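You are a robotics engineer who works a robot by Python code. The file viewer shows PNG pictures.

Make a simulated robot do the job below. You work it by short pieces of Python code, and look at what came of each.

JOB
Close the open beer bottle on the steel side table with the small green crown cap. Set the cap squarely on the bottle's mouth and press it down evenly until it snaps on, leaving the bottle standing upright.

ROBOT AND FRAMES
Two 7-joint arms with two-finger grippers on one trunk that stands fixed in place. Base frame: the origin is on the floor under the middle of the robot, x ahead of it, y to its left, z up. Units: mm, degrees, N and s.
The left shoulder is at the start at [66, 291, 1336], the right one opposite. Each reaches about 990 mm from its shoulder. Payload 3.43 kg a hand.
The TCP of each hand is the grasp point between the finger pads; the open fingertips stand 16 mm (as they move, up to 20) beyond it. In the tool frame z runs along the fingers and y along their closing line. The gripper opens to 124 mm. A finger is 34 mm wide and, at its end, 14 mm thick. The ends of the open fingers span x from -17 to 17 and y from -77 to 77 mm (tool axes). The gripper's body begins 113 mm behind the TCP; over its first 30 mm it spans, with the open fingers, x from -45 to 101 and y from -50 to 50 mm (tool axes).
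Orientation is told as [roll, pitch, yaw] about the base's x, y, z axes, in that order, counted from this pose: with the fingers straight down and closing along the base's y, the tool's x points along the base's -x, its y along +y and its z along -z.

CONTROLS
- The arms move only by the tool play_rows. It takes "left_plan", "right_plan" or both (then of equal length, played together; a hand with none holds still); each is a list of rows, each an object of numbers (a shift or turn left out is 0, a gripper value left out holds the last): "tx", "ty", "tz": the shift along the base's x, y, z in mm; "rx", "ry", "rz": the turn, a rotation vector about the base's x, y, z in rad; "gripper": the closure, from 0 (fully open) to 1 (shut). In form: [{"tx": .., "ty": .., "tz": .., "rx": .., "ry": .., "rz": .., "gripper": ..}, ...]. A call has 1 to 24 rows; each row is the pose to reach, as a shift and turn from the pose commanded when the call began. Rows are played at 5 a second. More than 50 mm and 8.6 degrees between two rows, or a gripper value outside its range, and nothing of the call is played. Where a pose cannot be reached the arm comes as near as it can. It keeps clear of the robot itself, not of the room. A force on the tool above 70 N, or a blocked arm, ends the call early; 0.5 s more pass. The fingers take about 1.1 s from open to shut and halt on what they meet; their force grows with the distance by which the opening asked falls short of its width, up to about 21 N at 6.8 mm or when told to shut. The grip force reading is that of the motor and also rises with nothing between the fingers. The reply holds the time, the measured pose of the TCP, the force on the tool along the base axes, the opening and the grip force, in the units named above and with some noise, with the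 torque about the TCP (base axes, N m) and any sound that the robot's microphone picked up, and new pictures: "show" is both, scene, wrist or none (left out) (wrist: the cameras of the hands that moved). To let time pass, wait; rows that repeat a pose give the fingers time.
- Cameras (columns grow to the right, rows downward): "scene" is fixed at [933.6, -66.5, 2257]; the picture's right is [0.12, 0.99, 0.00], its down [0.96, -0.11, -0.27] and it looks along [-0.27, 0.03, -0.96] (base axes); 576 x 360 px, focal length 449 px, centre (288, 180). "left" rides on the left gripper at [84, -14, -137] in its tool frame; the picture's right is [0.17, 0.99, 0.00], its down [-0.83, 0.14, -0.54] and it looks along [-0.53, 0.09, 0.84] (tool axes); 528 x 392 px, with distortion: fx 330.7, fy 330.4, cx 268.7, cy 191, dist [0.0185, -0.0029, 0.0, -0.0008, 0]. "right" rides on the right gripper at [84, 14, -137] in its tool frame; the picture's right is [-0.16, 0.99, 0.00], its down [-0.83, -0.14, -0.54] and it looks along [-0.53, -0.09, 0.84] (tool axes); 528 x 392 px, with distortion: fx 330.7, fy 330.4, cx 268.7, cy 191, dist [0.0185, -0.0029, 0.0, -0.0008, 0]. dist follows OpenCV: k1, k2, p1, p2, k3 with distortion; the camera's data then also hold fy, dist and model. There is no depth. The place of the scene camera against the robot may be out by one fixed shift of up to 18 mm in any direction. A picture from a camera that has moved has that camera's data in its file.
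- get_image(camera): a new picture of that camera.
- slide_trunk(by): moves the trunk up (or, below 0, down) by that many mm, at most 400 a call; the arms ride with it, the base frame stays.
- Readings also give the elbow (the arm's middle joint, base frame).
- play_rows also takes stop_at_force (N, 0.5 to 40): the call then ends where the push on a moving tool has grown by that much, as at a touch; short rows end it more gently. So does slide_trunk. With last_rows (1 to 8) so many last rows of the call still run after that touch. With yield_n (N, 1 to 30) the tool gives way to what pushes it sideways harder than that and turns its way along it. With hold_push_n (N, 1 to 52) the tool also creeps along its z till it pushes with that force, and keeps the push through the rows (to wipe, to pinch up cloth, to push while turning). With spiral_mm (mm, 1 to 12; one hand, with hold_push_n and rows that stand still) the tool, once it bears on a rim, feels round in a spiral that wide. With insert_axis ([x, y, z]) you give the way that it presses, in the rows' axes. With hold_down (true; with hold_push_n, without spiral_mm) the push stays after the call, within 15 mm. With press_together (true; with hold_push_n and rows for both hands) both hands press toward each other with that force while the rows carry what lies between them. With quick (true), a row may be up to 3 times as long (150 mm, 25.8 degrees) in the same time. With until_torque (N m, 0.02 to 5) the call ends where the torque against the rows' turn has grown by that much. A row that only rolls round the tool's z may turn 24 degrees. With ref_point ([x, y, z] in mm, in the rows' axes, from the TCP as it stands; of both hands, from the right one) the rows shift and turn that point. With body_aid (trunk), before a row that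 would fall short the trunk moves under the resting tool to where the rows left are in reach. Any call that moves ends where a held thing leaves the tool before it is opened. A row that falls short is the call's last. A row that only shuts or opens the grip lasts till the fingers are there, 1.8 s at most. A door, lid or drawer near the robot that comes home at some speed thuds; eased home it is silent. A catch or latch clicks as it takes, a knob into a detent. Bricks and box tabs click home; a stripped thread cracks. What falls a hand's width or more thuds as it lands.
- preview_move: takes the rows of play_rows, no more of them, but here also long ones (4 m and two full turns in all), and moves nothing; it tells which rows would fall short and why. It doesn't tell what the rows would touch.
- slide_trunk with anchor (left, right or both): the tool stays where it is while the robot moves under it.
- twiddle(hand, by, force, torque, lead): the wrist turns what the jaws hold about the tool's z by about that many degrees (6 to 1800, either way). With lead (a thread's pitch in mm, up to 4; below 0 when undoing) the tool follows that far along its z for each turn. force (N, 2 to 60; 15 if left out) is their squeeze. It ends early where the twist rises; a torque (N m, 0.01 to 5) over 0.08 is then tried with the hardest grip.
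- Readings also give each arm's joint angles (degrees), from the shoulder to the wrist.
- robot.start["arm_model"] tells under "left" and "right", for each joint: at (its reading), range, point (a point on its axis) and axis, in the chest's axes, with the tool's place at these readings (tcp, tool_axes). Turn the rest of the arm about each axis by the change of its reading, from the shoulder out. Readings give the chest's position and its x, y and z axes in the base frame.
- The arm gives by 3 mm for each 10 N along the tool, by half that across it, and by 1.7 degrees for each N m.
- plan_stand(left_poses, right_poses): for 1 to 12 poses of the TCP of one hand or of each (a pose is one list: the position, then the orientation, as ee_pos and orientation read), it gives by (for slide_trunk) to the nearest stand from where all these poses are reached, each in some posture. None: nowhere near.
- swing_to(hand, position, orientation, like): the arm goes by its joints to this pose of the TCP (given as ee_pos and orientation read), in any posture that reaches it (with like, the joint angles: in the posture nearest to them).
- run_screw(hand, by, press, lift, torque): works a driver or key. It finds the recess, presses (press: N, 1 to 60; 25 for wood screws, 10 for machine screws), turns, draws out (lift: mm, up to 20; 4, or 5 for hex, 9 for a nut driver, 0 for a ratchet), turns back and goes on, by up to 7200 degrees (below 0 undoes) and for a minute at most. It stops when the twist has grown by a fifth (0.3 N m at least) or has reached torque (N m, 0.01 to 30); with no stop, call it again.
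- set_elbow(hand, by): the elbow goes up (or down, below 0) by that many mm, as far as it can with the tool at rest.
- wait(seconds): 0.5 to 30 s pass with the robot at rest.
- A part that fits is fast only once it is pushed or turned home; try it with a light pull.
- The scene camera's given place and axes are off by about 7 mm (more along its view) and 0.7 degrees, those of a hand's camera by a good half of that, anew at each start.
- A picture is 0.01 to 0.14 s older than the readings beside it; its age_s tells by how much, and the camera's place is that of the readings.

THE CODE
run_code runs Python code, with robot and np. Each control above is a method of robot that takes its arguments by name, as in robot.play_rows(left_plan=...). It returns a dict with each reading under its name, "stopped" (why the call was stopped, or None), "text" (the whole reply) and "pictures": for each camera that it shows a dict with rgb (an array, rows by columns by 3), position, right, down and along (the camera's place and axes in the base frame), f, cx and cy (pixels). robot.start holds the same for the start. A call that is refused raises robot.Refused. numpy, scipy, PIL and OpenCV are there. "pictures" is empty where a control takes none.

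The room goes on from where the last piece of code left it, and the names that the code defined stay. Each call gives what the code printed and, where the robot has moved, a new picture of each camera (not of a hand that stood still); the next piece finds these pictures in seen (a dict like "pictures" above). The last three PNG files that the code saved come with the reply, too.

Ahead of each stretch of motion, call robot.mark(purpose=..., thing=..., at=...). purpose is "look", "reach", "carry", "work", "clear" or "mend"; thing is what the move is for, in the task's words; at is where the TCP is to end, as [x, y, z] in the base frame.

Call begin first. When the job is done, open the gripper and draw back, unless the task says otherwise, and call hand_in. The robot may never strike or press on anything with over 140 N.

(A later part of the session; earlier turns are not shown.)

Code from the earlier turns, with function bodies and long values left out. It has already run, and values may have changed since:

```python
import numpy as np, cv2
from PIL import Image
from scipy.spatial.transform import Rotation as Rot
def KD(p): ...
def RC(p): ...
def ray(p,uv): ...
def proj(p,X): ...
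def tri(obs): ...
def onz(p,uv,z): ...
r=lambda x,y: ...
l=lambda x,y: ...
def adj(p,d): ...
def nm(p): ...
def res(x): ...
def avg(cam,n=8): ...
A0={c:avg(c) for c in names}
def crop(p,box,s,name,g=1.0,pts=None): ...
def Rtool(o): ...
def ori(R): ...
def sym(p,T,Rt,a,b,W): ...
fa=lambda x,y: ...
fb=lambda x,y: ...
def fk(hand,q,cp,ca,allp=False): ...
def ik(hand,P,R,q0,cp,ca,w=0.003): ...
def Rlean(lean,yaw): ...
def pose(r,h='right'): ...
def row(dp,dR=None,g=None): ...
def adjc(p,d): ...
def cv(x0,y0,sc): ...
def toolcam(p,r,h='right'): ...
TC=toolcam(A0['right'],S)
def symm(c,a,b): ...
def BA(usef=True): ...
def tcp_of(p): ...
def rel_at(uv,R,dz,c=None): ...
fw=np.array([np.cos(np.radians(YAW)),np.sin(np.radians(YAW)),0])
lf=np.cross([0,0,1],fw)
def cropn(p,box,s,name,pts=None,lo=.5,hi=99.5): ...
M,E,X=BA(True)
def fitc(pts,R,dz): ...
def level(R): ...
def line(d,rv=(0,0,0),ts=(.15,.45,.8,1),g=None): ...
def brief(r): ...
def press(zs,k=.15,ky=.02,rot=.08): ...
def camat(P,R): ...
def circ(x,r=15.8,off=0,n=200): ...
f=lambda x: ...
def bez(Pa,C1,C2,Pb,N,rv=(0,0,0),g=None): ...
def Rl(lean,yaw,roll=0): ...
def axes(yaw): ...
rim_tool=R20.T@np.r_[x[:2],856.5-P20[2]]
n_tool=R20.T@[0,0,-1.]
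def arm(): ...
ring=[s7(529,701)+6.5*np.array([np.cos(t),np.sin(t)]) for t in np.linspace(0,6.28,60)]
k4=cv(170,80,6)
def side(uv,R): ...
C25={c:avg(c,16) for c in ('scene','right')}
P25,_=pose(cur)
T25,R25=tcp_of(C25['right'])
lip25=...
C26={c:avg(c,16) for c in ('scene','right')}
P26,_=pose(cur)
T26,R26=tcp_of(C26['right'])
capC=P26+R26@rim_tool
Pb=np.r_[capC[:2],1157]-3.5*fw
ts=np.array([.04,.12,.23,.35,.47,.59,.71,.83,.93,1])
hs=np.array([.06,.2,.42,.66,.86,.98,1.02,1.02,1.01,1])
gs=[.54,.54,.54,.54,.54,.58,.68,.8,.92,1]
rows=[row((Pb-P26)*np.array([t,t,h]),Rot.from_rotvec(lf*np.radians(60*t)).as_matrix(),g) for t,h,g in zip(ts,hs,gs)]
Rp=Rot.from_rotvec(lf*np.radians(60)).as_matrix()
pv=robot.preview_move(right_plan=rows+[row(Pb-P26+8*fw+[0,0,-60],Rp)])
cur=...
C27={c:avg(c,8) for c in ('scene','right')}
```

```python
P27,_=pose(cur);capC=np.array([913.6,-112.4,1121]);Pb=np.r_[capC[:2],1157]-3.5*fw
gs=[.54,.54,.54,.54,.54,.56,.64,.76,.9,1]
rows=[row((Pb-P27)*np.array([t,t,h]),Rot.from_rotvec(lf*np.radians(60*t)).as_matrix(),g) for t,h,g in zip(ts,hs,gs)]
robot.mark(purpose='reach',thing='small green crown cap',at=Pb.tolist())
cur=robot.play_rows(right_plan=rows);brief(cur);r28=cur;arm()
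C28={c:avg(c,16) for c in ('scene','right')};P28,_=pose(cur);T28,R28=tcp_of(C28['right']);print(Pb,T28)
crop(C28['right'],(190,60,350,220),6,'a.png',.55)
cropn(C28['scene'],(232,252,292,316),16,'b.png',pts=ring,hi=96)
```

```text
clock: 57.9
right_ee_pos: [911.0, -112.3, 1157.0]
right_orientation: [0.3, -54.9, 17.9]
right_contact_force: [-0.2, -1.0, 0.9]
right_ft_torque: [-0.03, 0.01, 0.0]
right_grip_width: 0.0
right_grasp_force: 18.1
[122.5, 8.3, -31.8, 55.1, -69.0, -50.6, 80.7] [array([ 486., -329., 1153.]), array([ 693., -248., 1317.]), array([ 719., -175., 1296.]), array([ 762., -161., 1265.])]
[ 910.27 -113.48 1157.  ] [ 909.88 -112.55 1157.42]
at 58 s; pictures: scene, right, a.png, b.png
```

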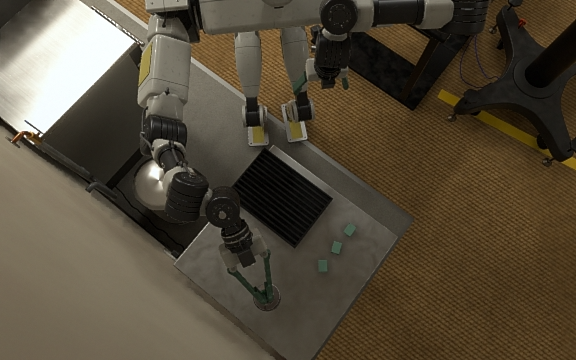

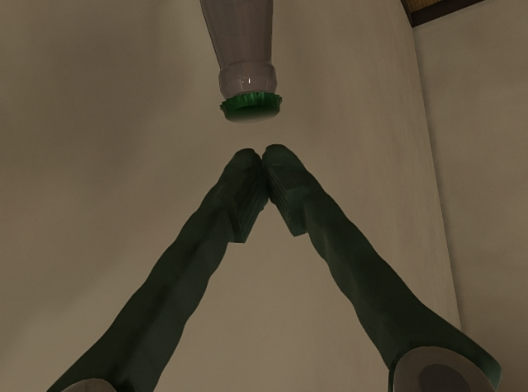

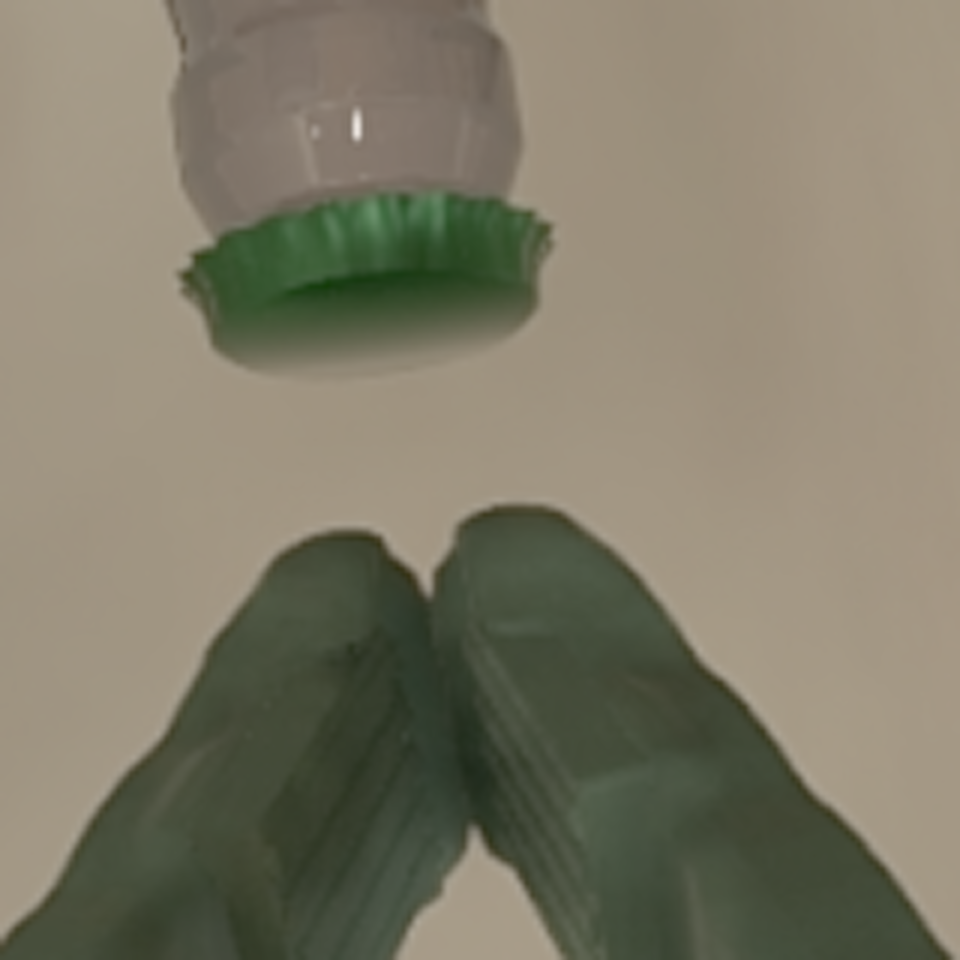

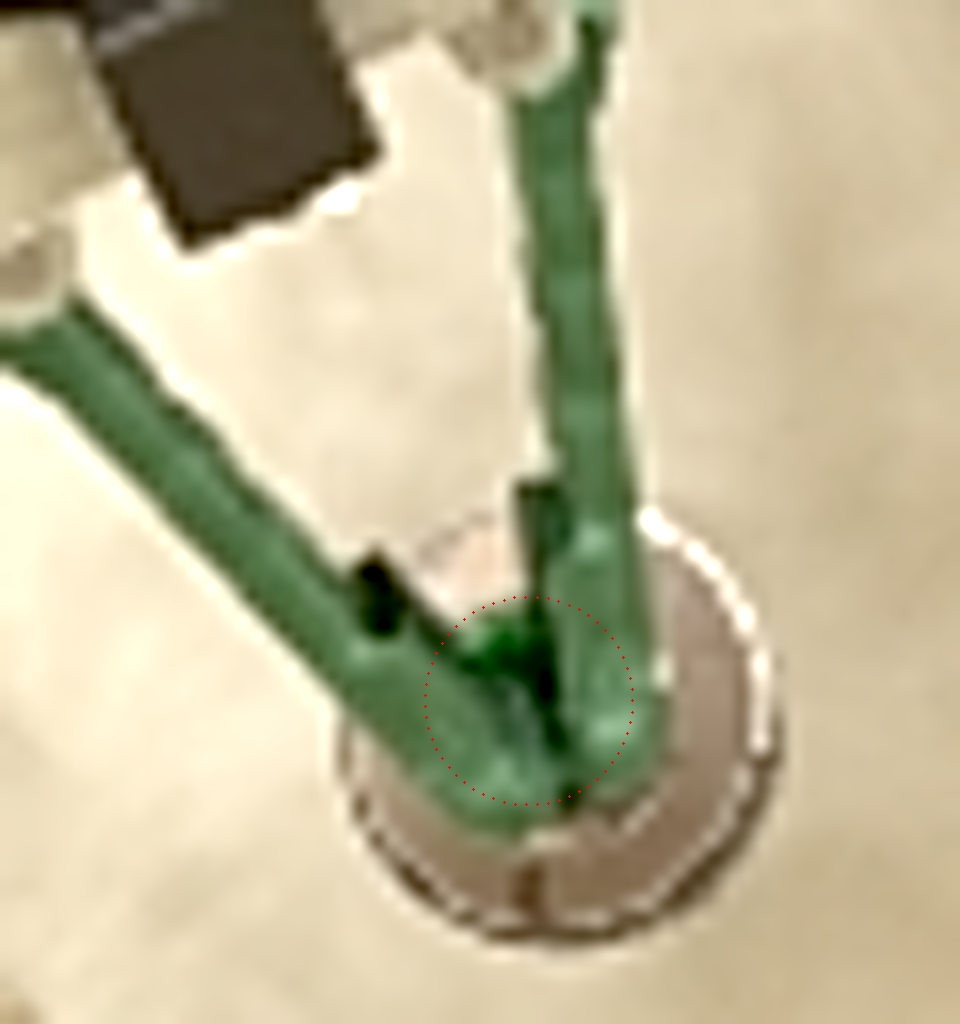

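```python
k5=cv(190,60,6);c=adjc(TC,M['right'])
o,d1=ray(c,k5(178,283));_,d2=ray(c,k5(556,237));dm=(d1+d2);dm/=np.linalg.norm(dm);dist=16.2/np.sin(np.arccos(d1@d2)/2)
cc=R28@(o+dm*dist);print('cap rim centre: fwd, left, up',cc@fw,cc@lf,cc[2])
lb=symm(c,k5(345,530),k5(520,504));print(lb,R28@(lb[0]*[1,0,1]))
d=-2*fw+(cc@lf)*lf;print(d)
if abs(cc@lf)<3:
    robot.mark(purpose='work',thing='small green crown cap',at=[float(P28[0]+d[0]),float(P28[1]+d[1]),1141])
    cur=robot.play_rows(right_plan=[row(d*min(1,z/7)+[0,0,-z]) for z in(4,8,11,12.5,14,15,16,17,18,19,20,21)],stop_at_force=3);brief(cur);r29=cur
    C29={c:avg(c,16) for c in ('scene','right')};P29,_=pose(cur);T29,R29=tcp_of(C29['right'])
    crop(C29['right'],(190,60,350,220),6,'a.png',.55)
    cropn(C29['scene'],(232,252,292,316),16,'b.png',pts=ring,hi=96)
```

```text
cap rim centre: fwd, left, up 2.4138306232498943 -1.322113609807552 -45.7479853464456
(array([12.15, -8.12, 27.01]), np.float64(0.0106846845678037)) [ 14.37   4.78 -25.45]
[-1.49 -1.88 -0.  ]
clock: 60.6
right_ee_pos: [909.5, -114.4, 1140.2]
right_orientation: [0.1, -54.8, 17.8]
right_contact_force: [0.0, 0.2, 0.2]
right_ft_torque: [-0.04, 0.0, 0.0]
right_grip_width: 0.0
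right_grasp_force: 15.2
stopped in row 11 (right hand): the force on the tool changed by as much as was asked; the commanded pose now lies on the row's line, as far along as the tool got
at 61 s; pictures: scene, right, a.png, b.png
```

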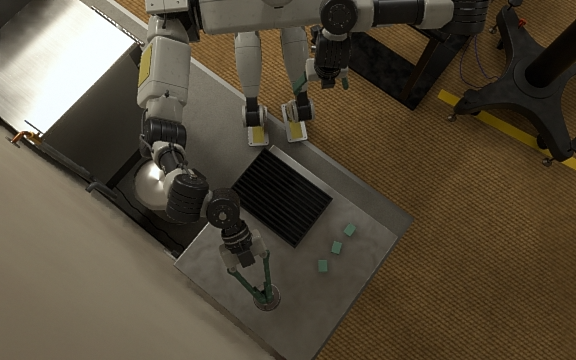

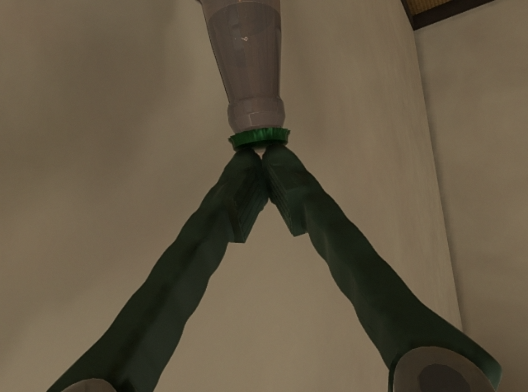

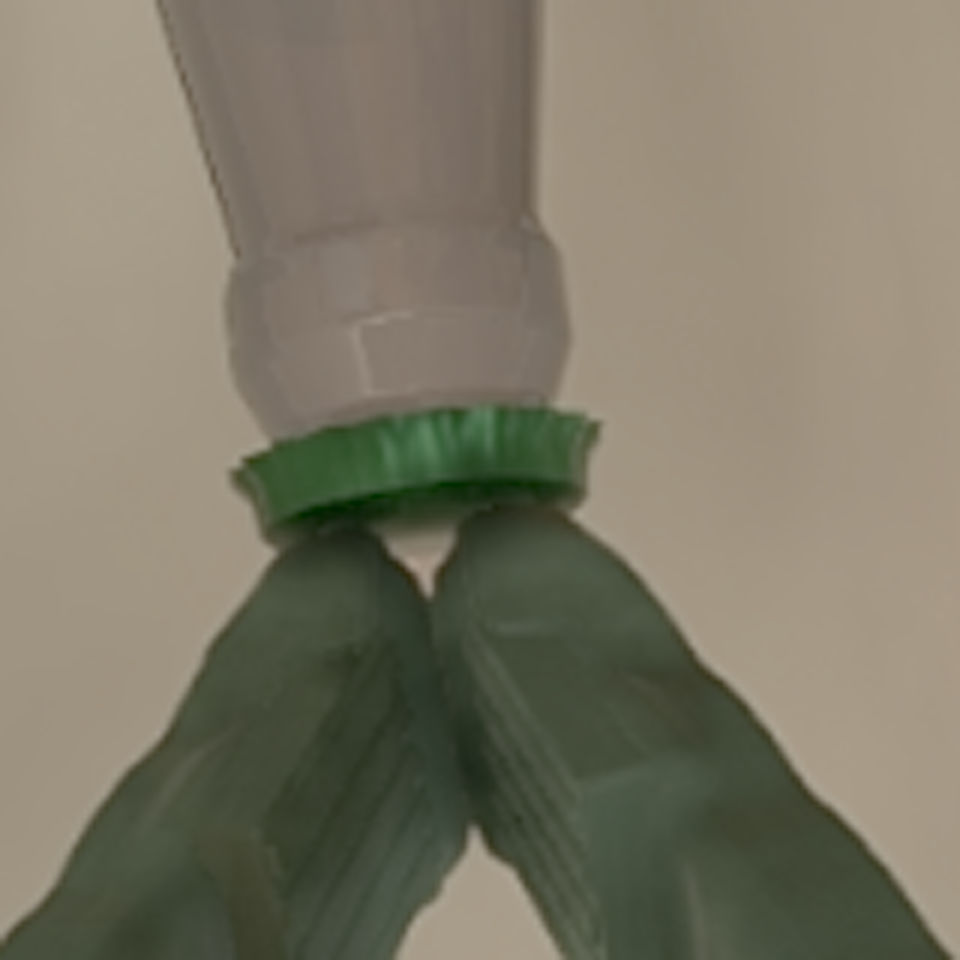

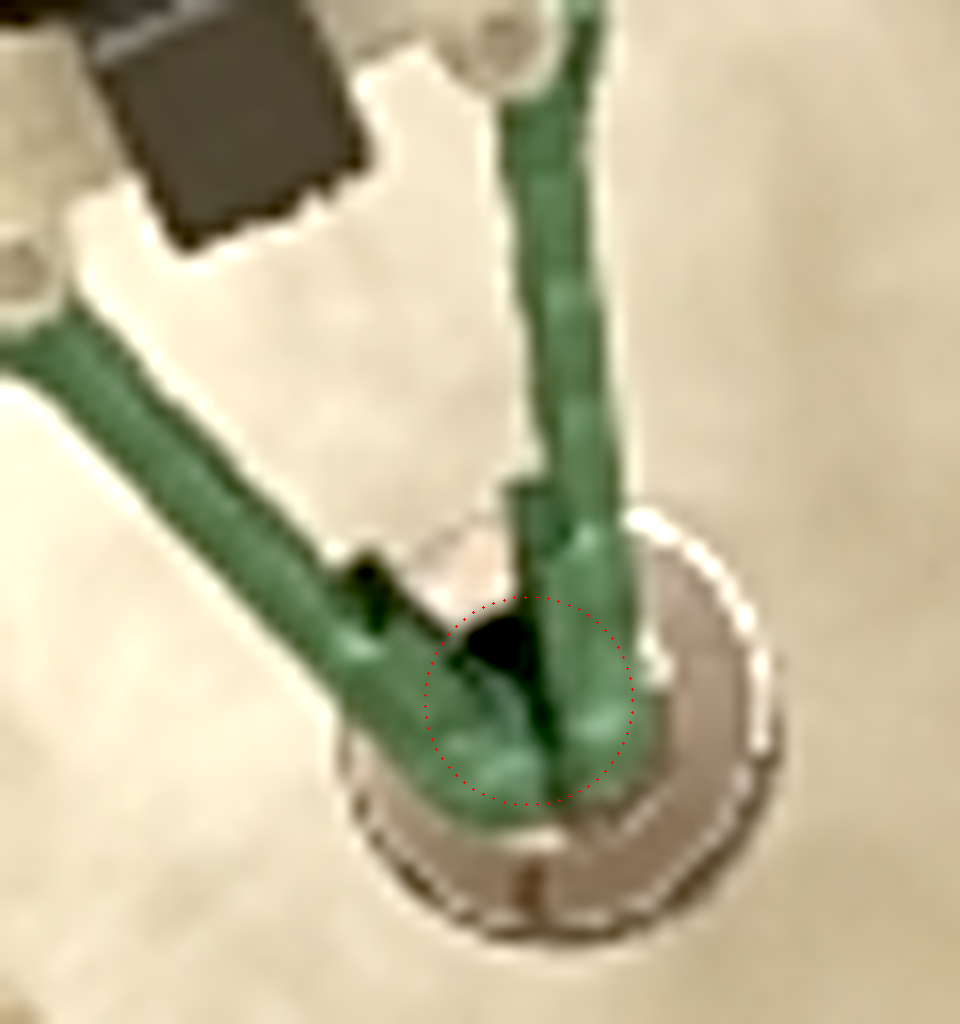

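```python
tot=np.zeros(3);totr=np.zeros(3);slope=.15*fw;LOG=[]
def step(dz):
    global cur,tot,totr,slope
    F=np.array(cur['right_contact_force']);P,R=pose(cur)
    corr=np.r_[.22*F[:2]-.5*(P-P29)[:2],0] if F[2]>3 else np.zeros(3)
    slope=slope+corr*.07
    d=slope*dz+corr+[0,0,-dz];rv=.7*Rot.from_matrix(pose(r29)[1]@R.T).as_rotvec()
    n=max(2,int(np.ceil(dz/1.7)))
    cur=robot.play_rows(right_plan=line(d,rv,np.arange(1,n+1)/n));tot=tot+d;totr=totr+rv;LOG.append((tot.copy(),totr.copy(),cur))
    print(tot,cur['right_ee_pos'],cur['right_orientation'],cur['right_contact_force'],cur['right_ft_torque'],cur['right_grip_width'],cur.get('heard'),cur['stopped'])
    return 'heard' in cur['text'] or cur['stopped'] or np.linalg.norm((pose(cur)[0]-P29))>3
for dz in(5,7,8):
    if step(dz):break
C30={c:avg(c,8) for c in ('right',)}
crop(C30['right'],(190,60,350,220),6,'a.png',.55)
```

```text
[ 0.71  0.23 -5.  ] [909.6, -114.3, 1139.8] [0.3, -55.1, 17.8] [-2.0, -1.0, 7.8] [-0.02, 0.06, 0.02] 0.0 None None
[  0.98   0.15 -12.  ] [907.4, -115.5, 1139.8] [0.3, -55.8, 17.7] [1.4, -0.9, 17.5] [-0.05, -0.1, 0.0] 0.0 None None
[  3.97   0.92 -20.  ] [907.9, -115.4, 1139.5] [0.1, -55.4, 17.7] [1.0, -0.7, 28.8] [-0.02, -0.06, 0.01] 0.0 None None
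at 64 s; pictures: scene, a.png
```

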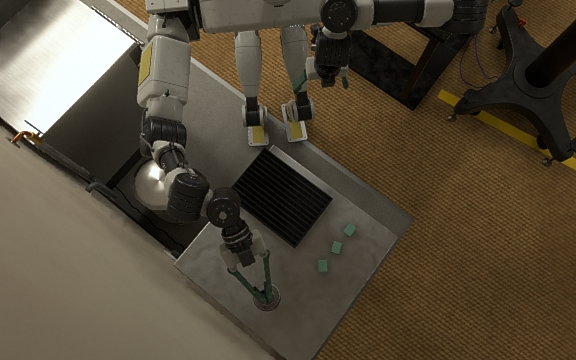

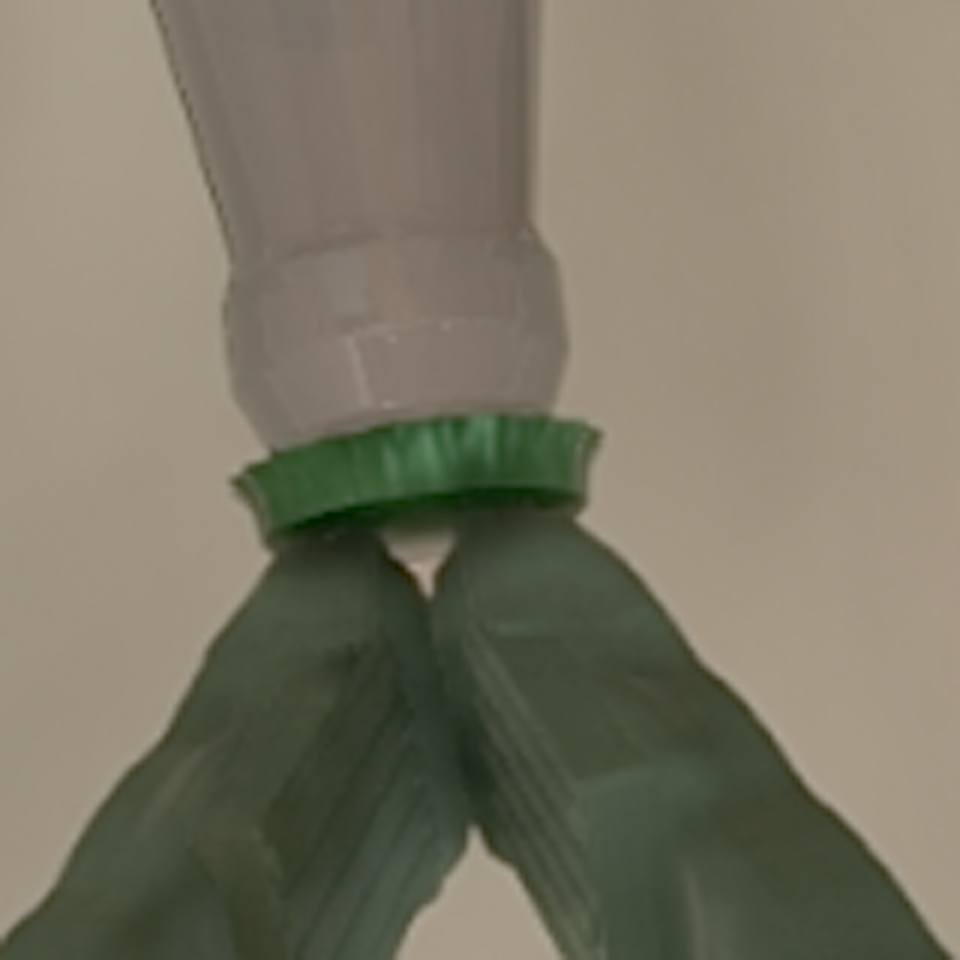

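```python
slope=np.array([.19,.04,0])
for dz in(5,5,5):
    if step(dz):break
brief(cur)
C31={c:avg(c,8) for c in ('right','scene')}
crop(C31['right'],(190,60,350,220),6,'a.png',.55)
cropn(C31['scene'],(232,252,292,316),16,'b.png',pts=ring,hi=96)
```

```text
[  6.29   1.59 -25.  ] [908.9, -115.3, 1140.3] [-0.1, -55.5, 17.7] [-2.3, -3.0, 36.6] [-0.08, 0.04, -0.01] 0.0 None None
[  7.32   1.63 -30.  ] [909.0, -115.2, 1140.3] [0.2, -55.1, 17.9] [-1.7, -4.2, 41.7] [-0.07, -0.06, -0.01] 0.0 None None
[  8.39   1.17 -35.  ] [909.0, -115.0, 1140.0] [0.2, -55.2, 17.5] [-2.8, -4.9, 48.4] [-0.1, -0.08, -0.01] 0.0 None None
clock: 66.2
right_ee_pos: [909.0, -115.0, 1140.0]
right_orientation: [0.2, -55.2, 17.5]
right_contact_force: [-2.8, -4.9, 48.4]
right_ft_torque: [-0.1, -0.08, -0.01]
right_grip_width: 0.0
right_grasp_force: 15.3
at 66 s; pictures: scene, a.png, b.png
```

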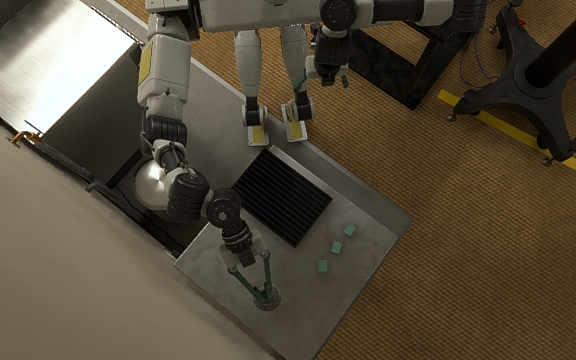

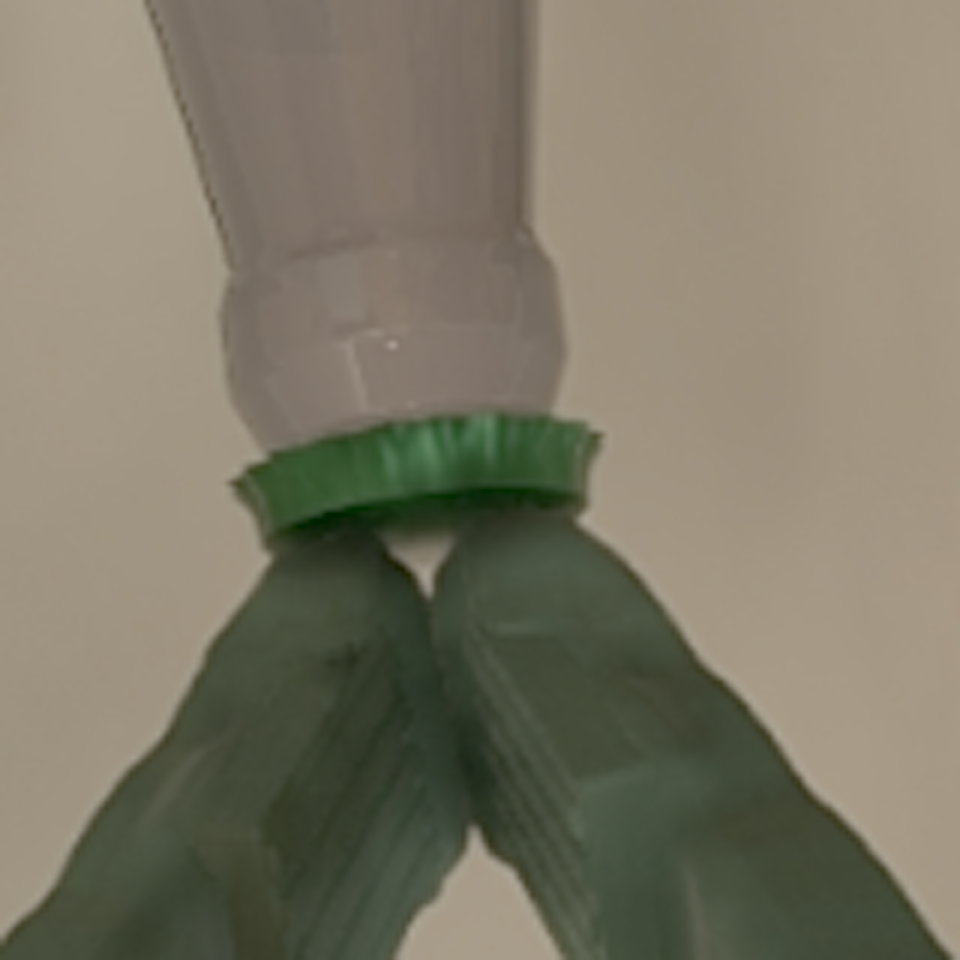

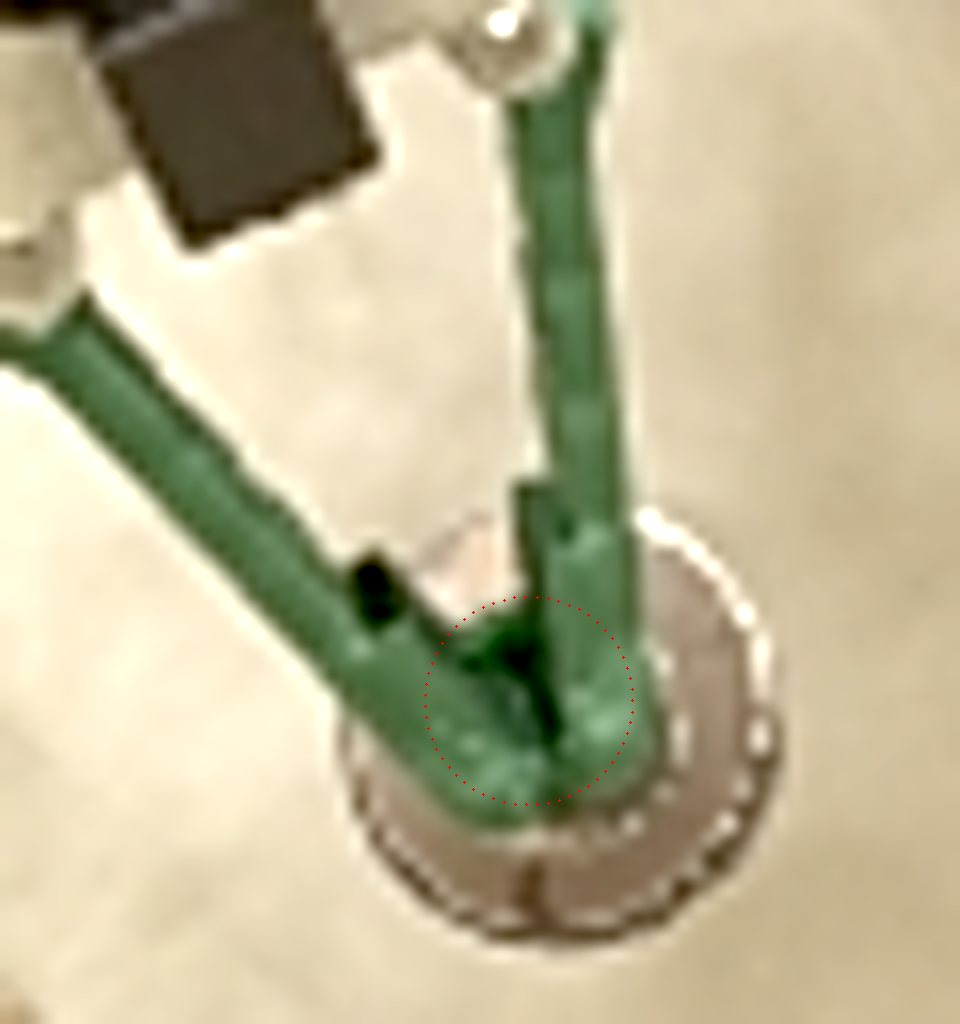

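```python
d=np.array([-.4,-3.2,-5.5])
cur=robot.play_rows(right_plan=[row(p) for p in([-.7,-1.3,-1],[-.8,-2.4,-2.5],[-.6,-2.9,-4],d,d,d)]);tot=tot+d;LOG.append((tot.copy(),totr.copy(),cur));brief(cur)
C32={c:avg(c,8) for c in ('right','scene')}
crop(C32['right'],(190,60,350,220),6,'a.png',.55)
```

```text
clock: 67.5
right_ee_pos: [908.7, -114.8, 1138.8]
right_orientation: [0.4, -55.6, 17.4]
right_contact_force: [-1.3, -1.6, 54.7]
right_mean force: [-0.89, -1.37, 54.12]
right_ft_torque: [-0.02, -0.06, -0.03]
right_grip_width: 0.0
right_grasp_force: 15.0
heard: snap
at 68 s; pictures: scene, a.png
```

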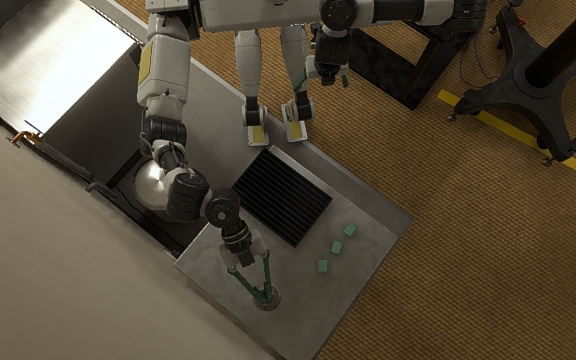

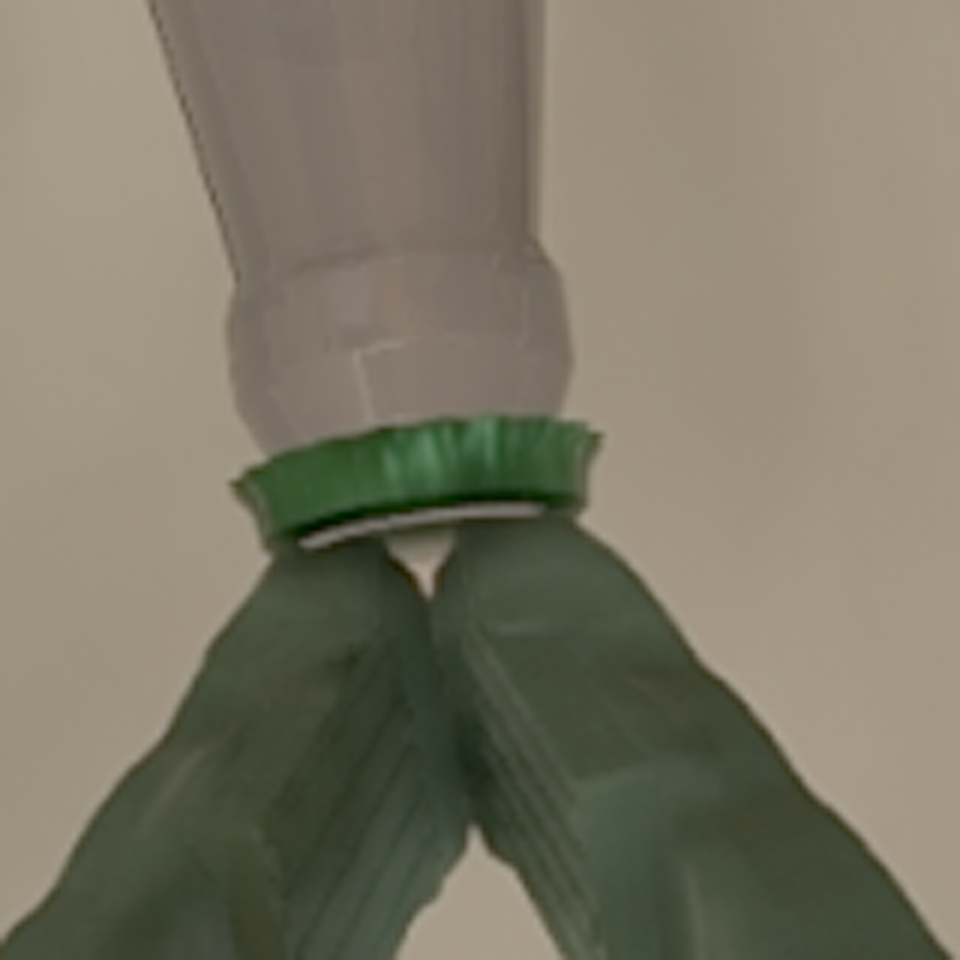

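```python
print(tot,np.degrees(totr))
robot.mark(purpose='clear',thing='small green crown cap',at=[909.5,-114.4,1153])
rows=line(-tot,-totr,(.06,.18,.33,.48,.63,.77,.9,1))+[row(-tot+[0,0,z],Rot.from_rotvec(-totr).as_matrix()) for z in(5,10,13)]
cur=robot.play_rows(right_plan=rows);brief(cur);r33=cur
C33={c:avg(c,16) for c in ('right','scene')};P33,_=pose(cur);T33,R33=tcp_of(C33['right'])
crop(C33['right'],(190,60,350,220),6,'a.png',.55)
cropn(C33['scene'],(232,252,292,316),16,'b.png',pts=ring,hi=96)
```

```text
[  7.99  -2.03 -40.5 ] [-0.73  1.9  -0.03]
clock: 70.0
right_ee_pos: [908.8, -115.9, 1151.8]
right_orientation: [0.2, -55.0, 17.8]
right_contact_force: [-0.6, -0.3, -0.1]
right_ft_torque: [0.03, -0.04, 0.0]
right_grip_width: 0.0
right_grasp_force: 18.6
at 70 s; pictures: scene, right, left, a.png, b.png
```

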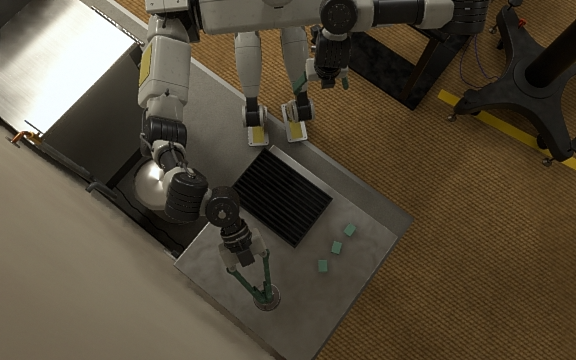

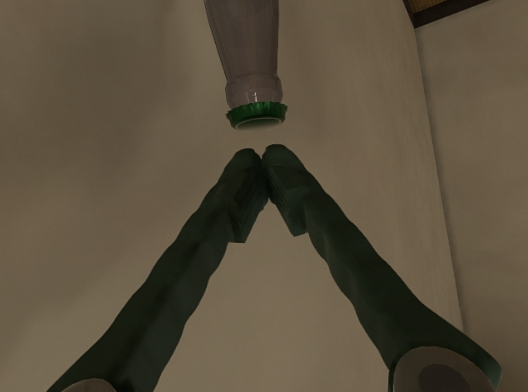

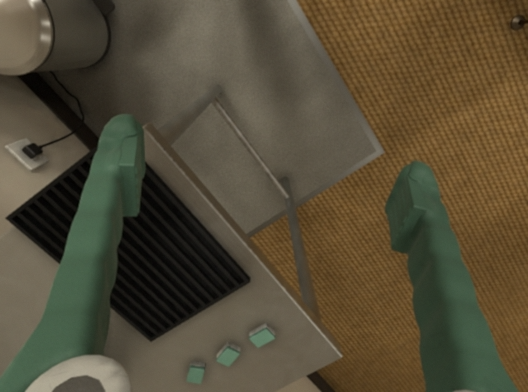

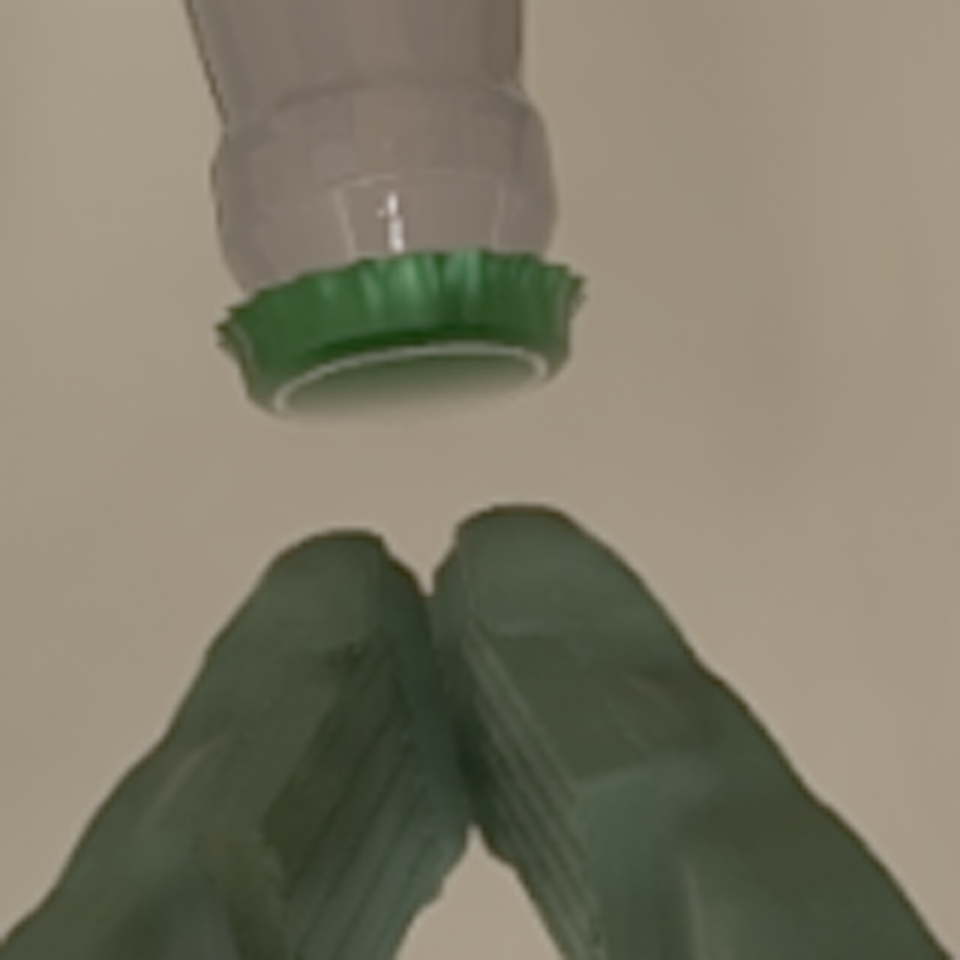

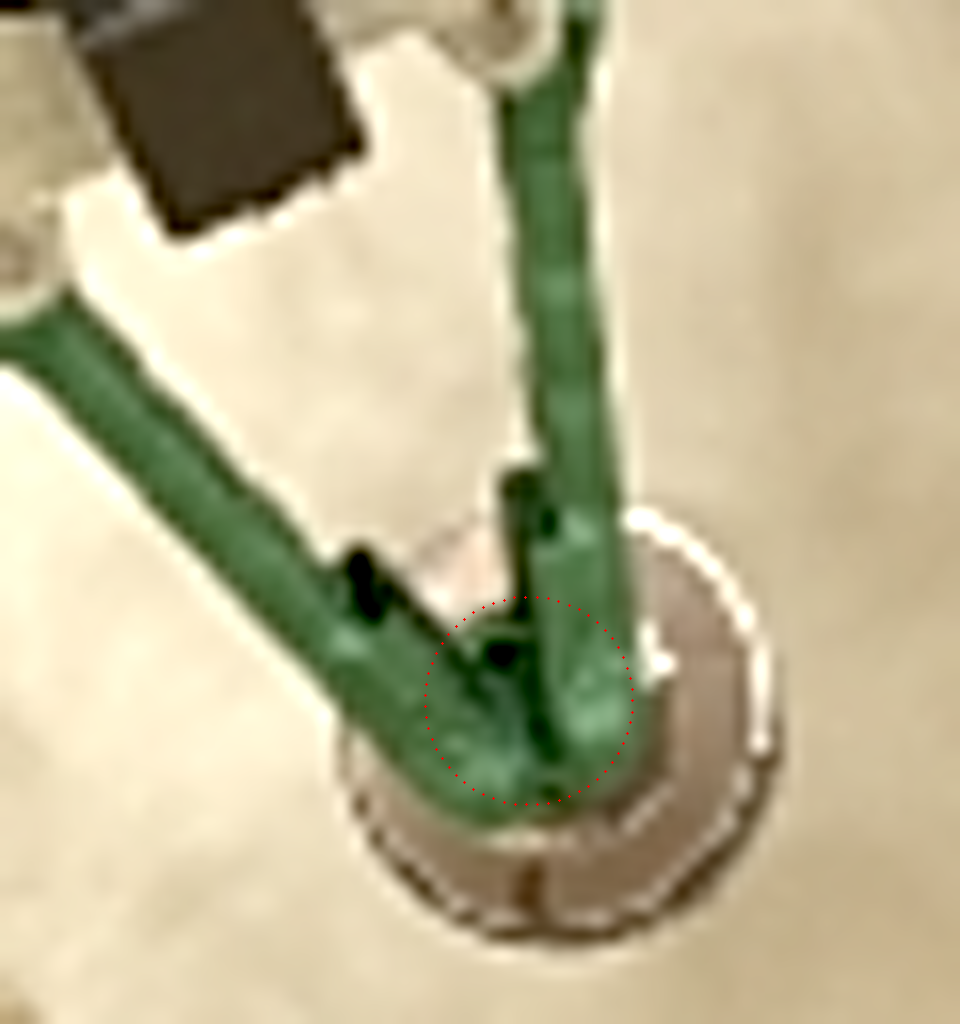

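```python
o,d1=ray(c,k5(216,333));_,d2=ray(c,k5(587,285));dm=(d1+d2);dm/=np.linalg.norm(dm);dist=16.2/np.sin(np.arccos(d1@d2)/2)
cc=R33@(o+dm*dist);print(cc@fw,cc@lf,cc[2]);d=np.clip(cc@lf,-2,2)*lf
robot.mark(purpose='reach',thing='small green crown cap',at=[float(P33[0]+d[0]),float(P33[1]+d[1]),1133.5])
cur=robot.play_rows(right_plan=[row(d*.3+[0,0,-1],None,.85),row(d*.6+[0,0,-2],None,.7),row(d+[0,0,-3],None,.6),row(d+[0,0,-5]),row(d+[0,0,-9]),row(d+[0,0,-14]),row(d+[0,0,-18.5])],stop_at_force=4);brief(cur)
C34={k:avg(k,8) for k in ('right','scene')}
crop(C34['right'],(190,60,350,220),6,'a.png',.55)
cropn(C34['scene'],(232,252,292,316),16,'b.png',pts=ring,hi=96)
```

```text
5.72097604239535 0.6167813216827528 -42.08219374956647
clock: 71.9
right_ee_pos: [908.5, -114.2, 1137.0]
right_orientation: [0.2, -55.0, 17.8]
right_contact_force: [0.2, -0.2, -0.5]
right_ft_torque: [-0.04, -0.01, 0.02]
right_grip_width: 49.2
right_grasp_force: 0.0
at 72 s; pictures: scene, right, a.png, b.png
```

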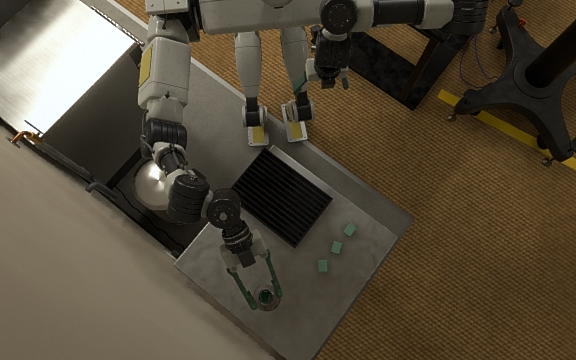

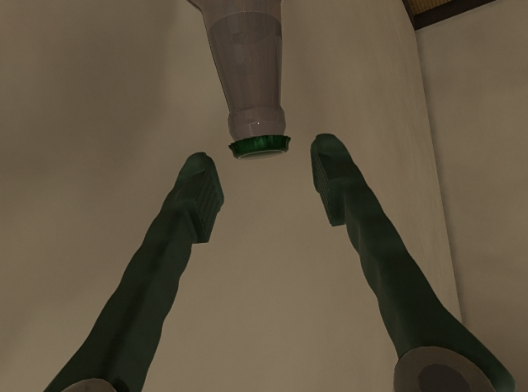

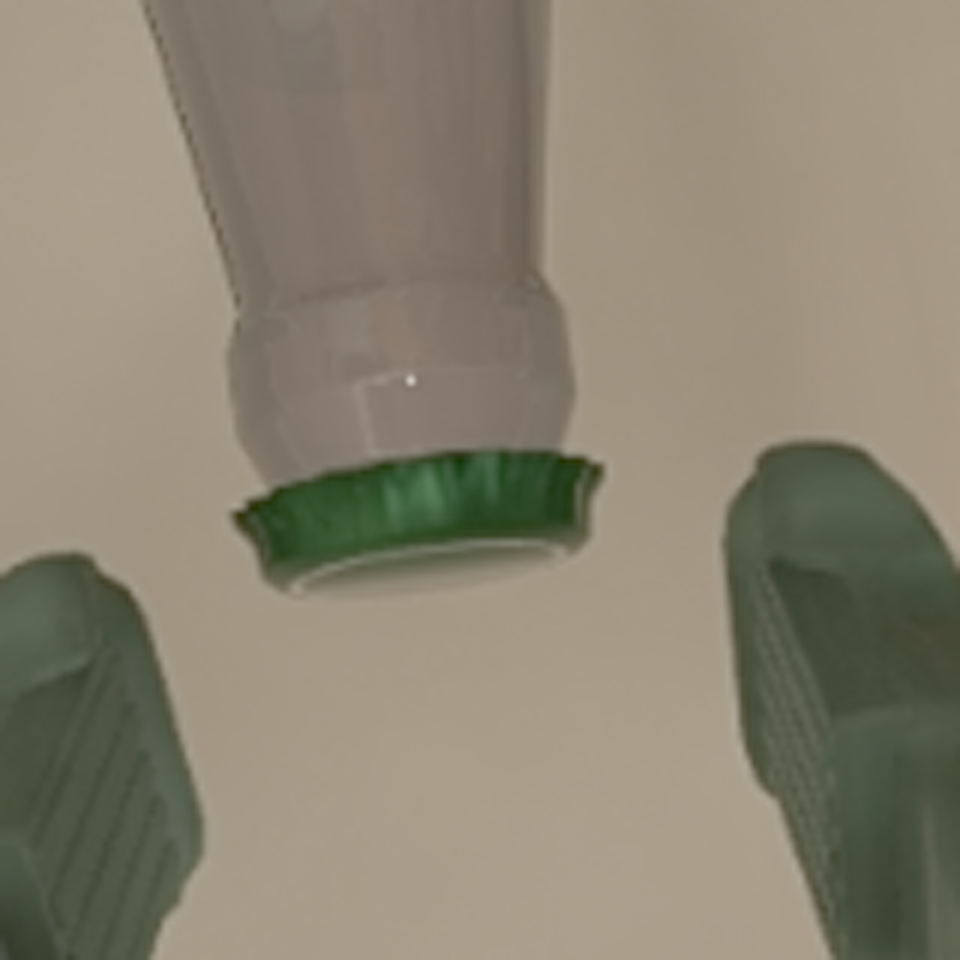

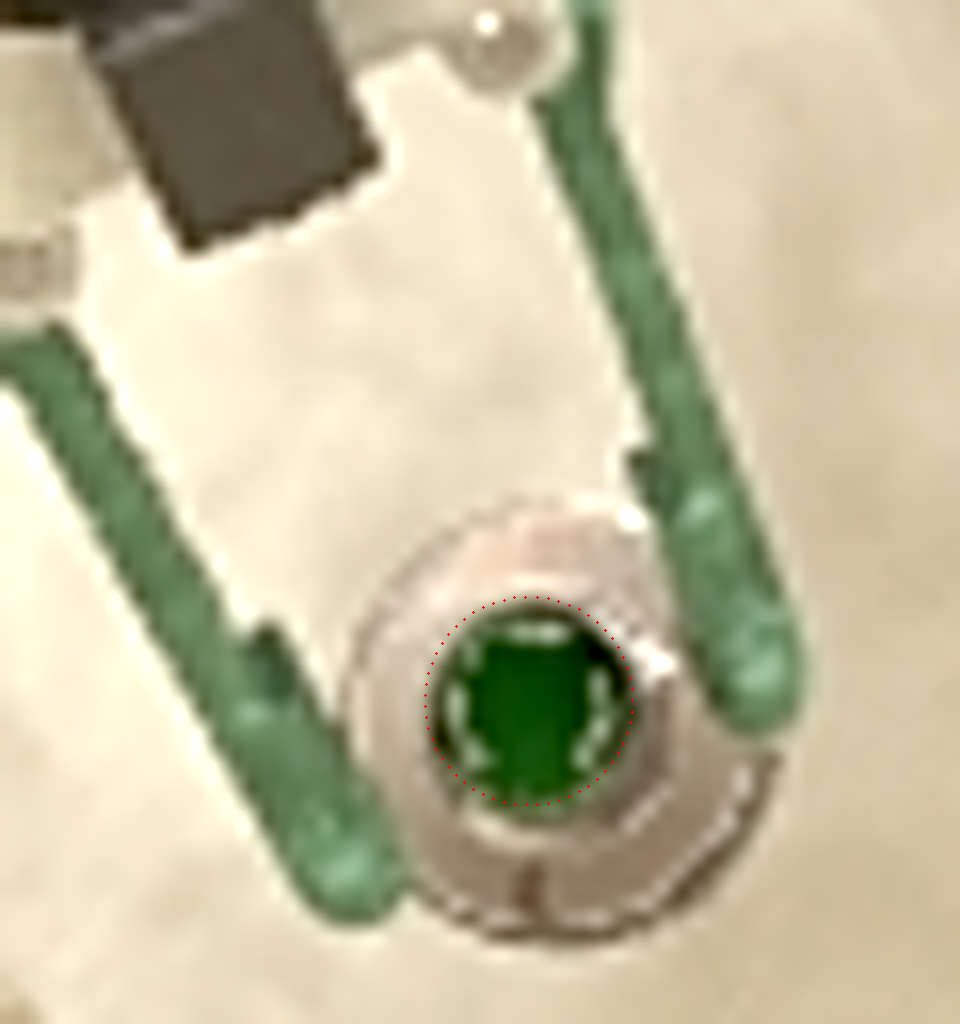

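```python
cur=robot.play_rows(right_plan=[row([0,0,-1.5],None,.66),row([0,0,-3],None,.71),row([0,0,-3],None,.79)]);brief(cur)
Pg,_=pose(cur);G=avg('right',8);crop(G,(190,60,350,220),6,'a.png',.55)
if np.linalg.norm(cur['right_contact_force'])<4 and cur['right_grip_width']>27:
    robot.mark(purpose='work',thing='small green crown cap',at=(Pg+[0,0,1]).tolist())
    cur=robot.play_rows(right_plan=[row([0,0,z]) for z in(1,2,3,3,3,3)]);brief(cur)
    G2=avg('right',8);crop(G2,(190,60,350,220),6,'b.png',.55)
```

```text
clock: 73.2
right_ee_pos: [910.0, -114.8, 1130.7]
right_orientation: [0.1, -55.0, 17.7]
right_contact_force: [0.5, -0.1, -0.6]
right_ft_torque: [0.0, -0.01, 0.0]
right_grip_width: 29.8
right_grasp_force: 7.0
clock: 74.5
right_ee_pos: [909.1, -113.4, 1135.2]
right_orientation: [0.0, -55.0, 17.7]
right_contact_force: [-0.6, 0.0, -3.0]
right_mean force: [-0.5, 0.69, -2.69]
right_ft_torque: [-0.06, -0.02, -0.05]
right_grip_width: 29.0
right_grasp_force: 6.1
at 75 s; pictures: scene, right, a.png, b.png
```

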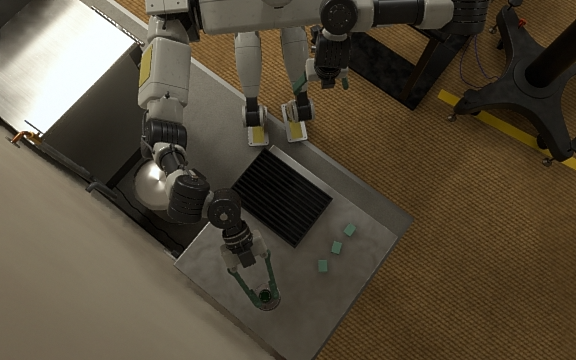

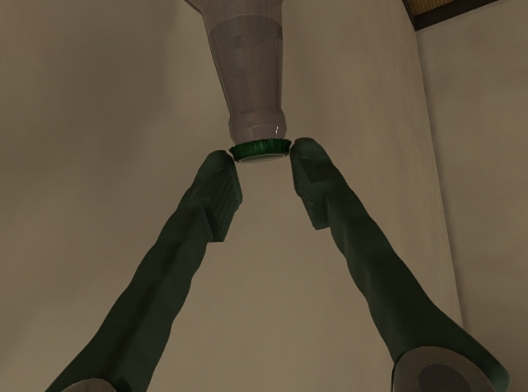

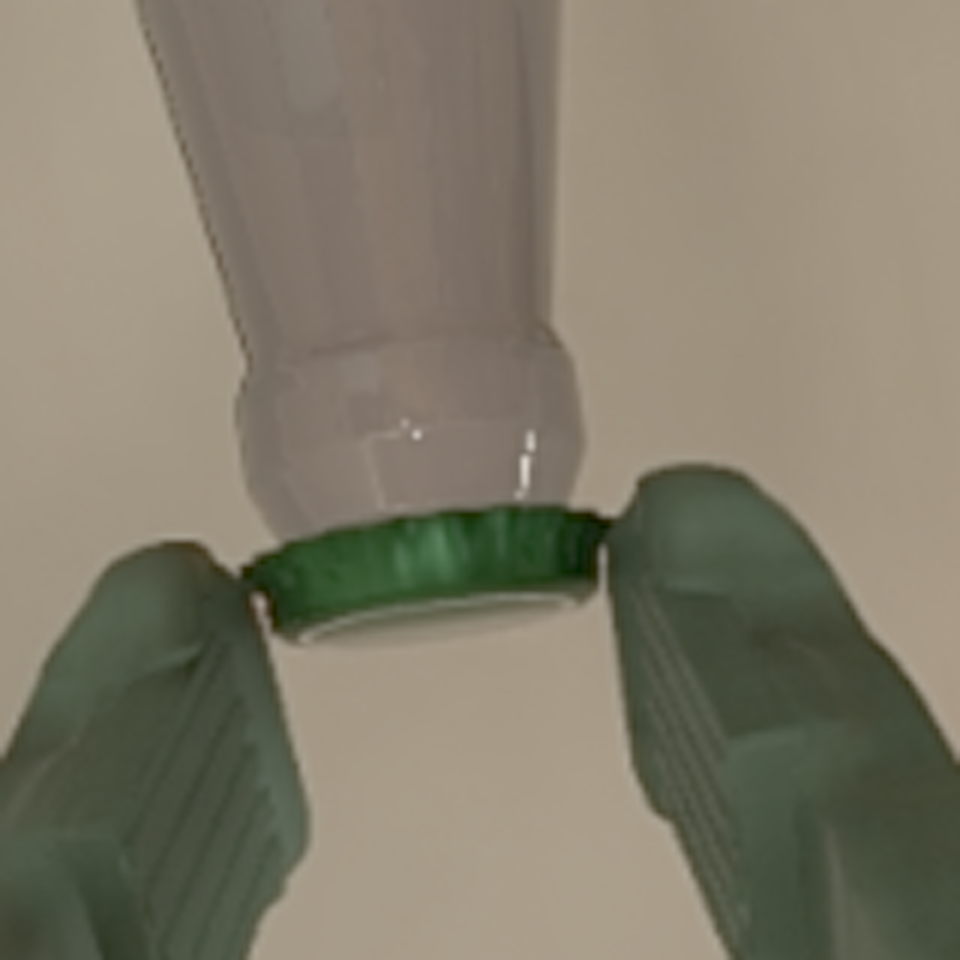

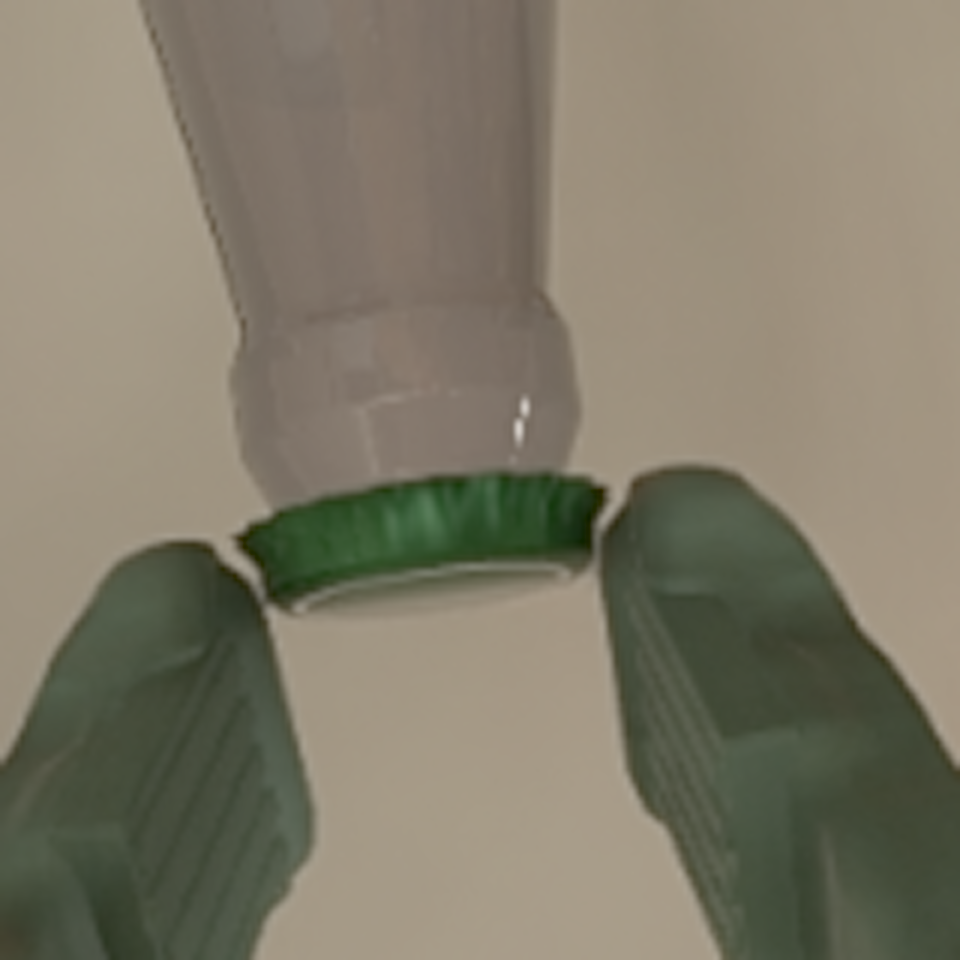

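```python
Pn,_=pose(cur);end=-130*fw+[0,0,70]
robot.mark(purpose='clear',thing='beer bottle',at=(Pn+end).tolist())
rows=[row([0,0,0],None,.62)]+[row(-a*fw+[0,0,z],None,g) for a,z,g in((2,7,.5),(10,20,.35),(28,36,.2),(55,50,.05),(85,61,0),(112,67,0),(130,70,0))]
cur=robot.play_rows(right_plan=rows);brief(cur)
Z={k:avg(k,12) for k in ('right','scene')}
crop(Z['right'],(190,20,330,160),7,'a.png',.55)
two=np.concatenate([A0['scene']['rgb'][130:350,170:410],Z['scene']['rgb'][130:350,170:410]],1)
Image.fromarray(cv2.resize(two,None,fx=3,fy=3,interpolation=cv2.INTER_CUBIC)).save('b.png')
```

```text
clock: 77.1
right_ee_pos: [786.0, -152.4, 1205.4]
right_orientation: [0.4, -55.2, 17.3]
right_contact_force: [0.0, 0.2, 0.1]
right_ft_torque: [-0.02, -0.03, 0.04]
right_grip_width: 123.8
right_grasp_force: 0.1
at 77 s; pictures: scene, right, a.png, b.png
```

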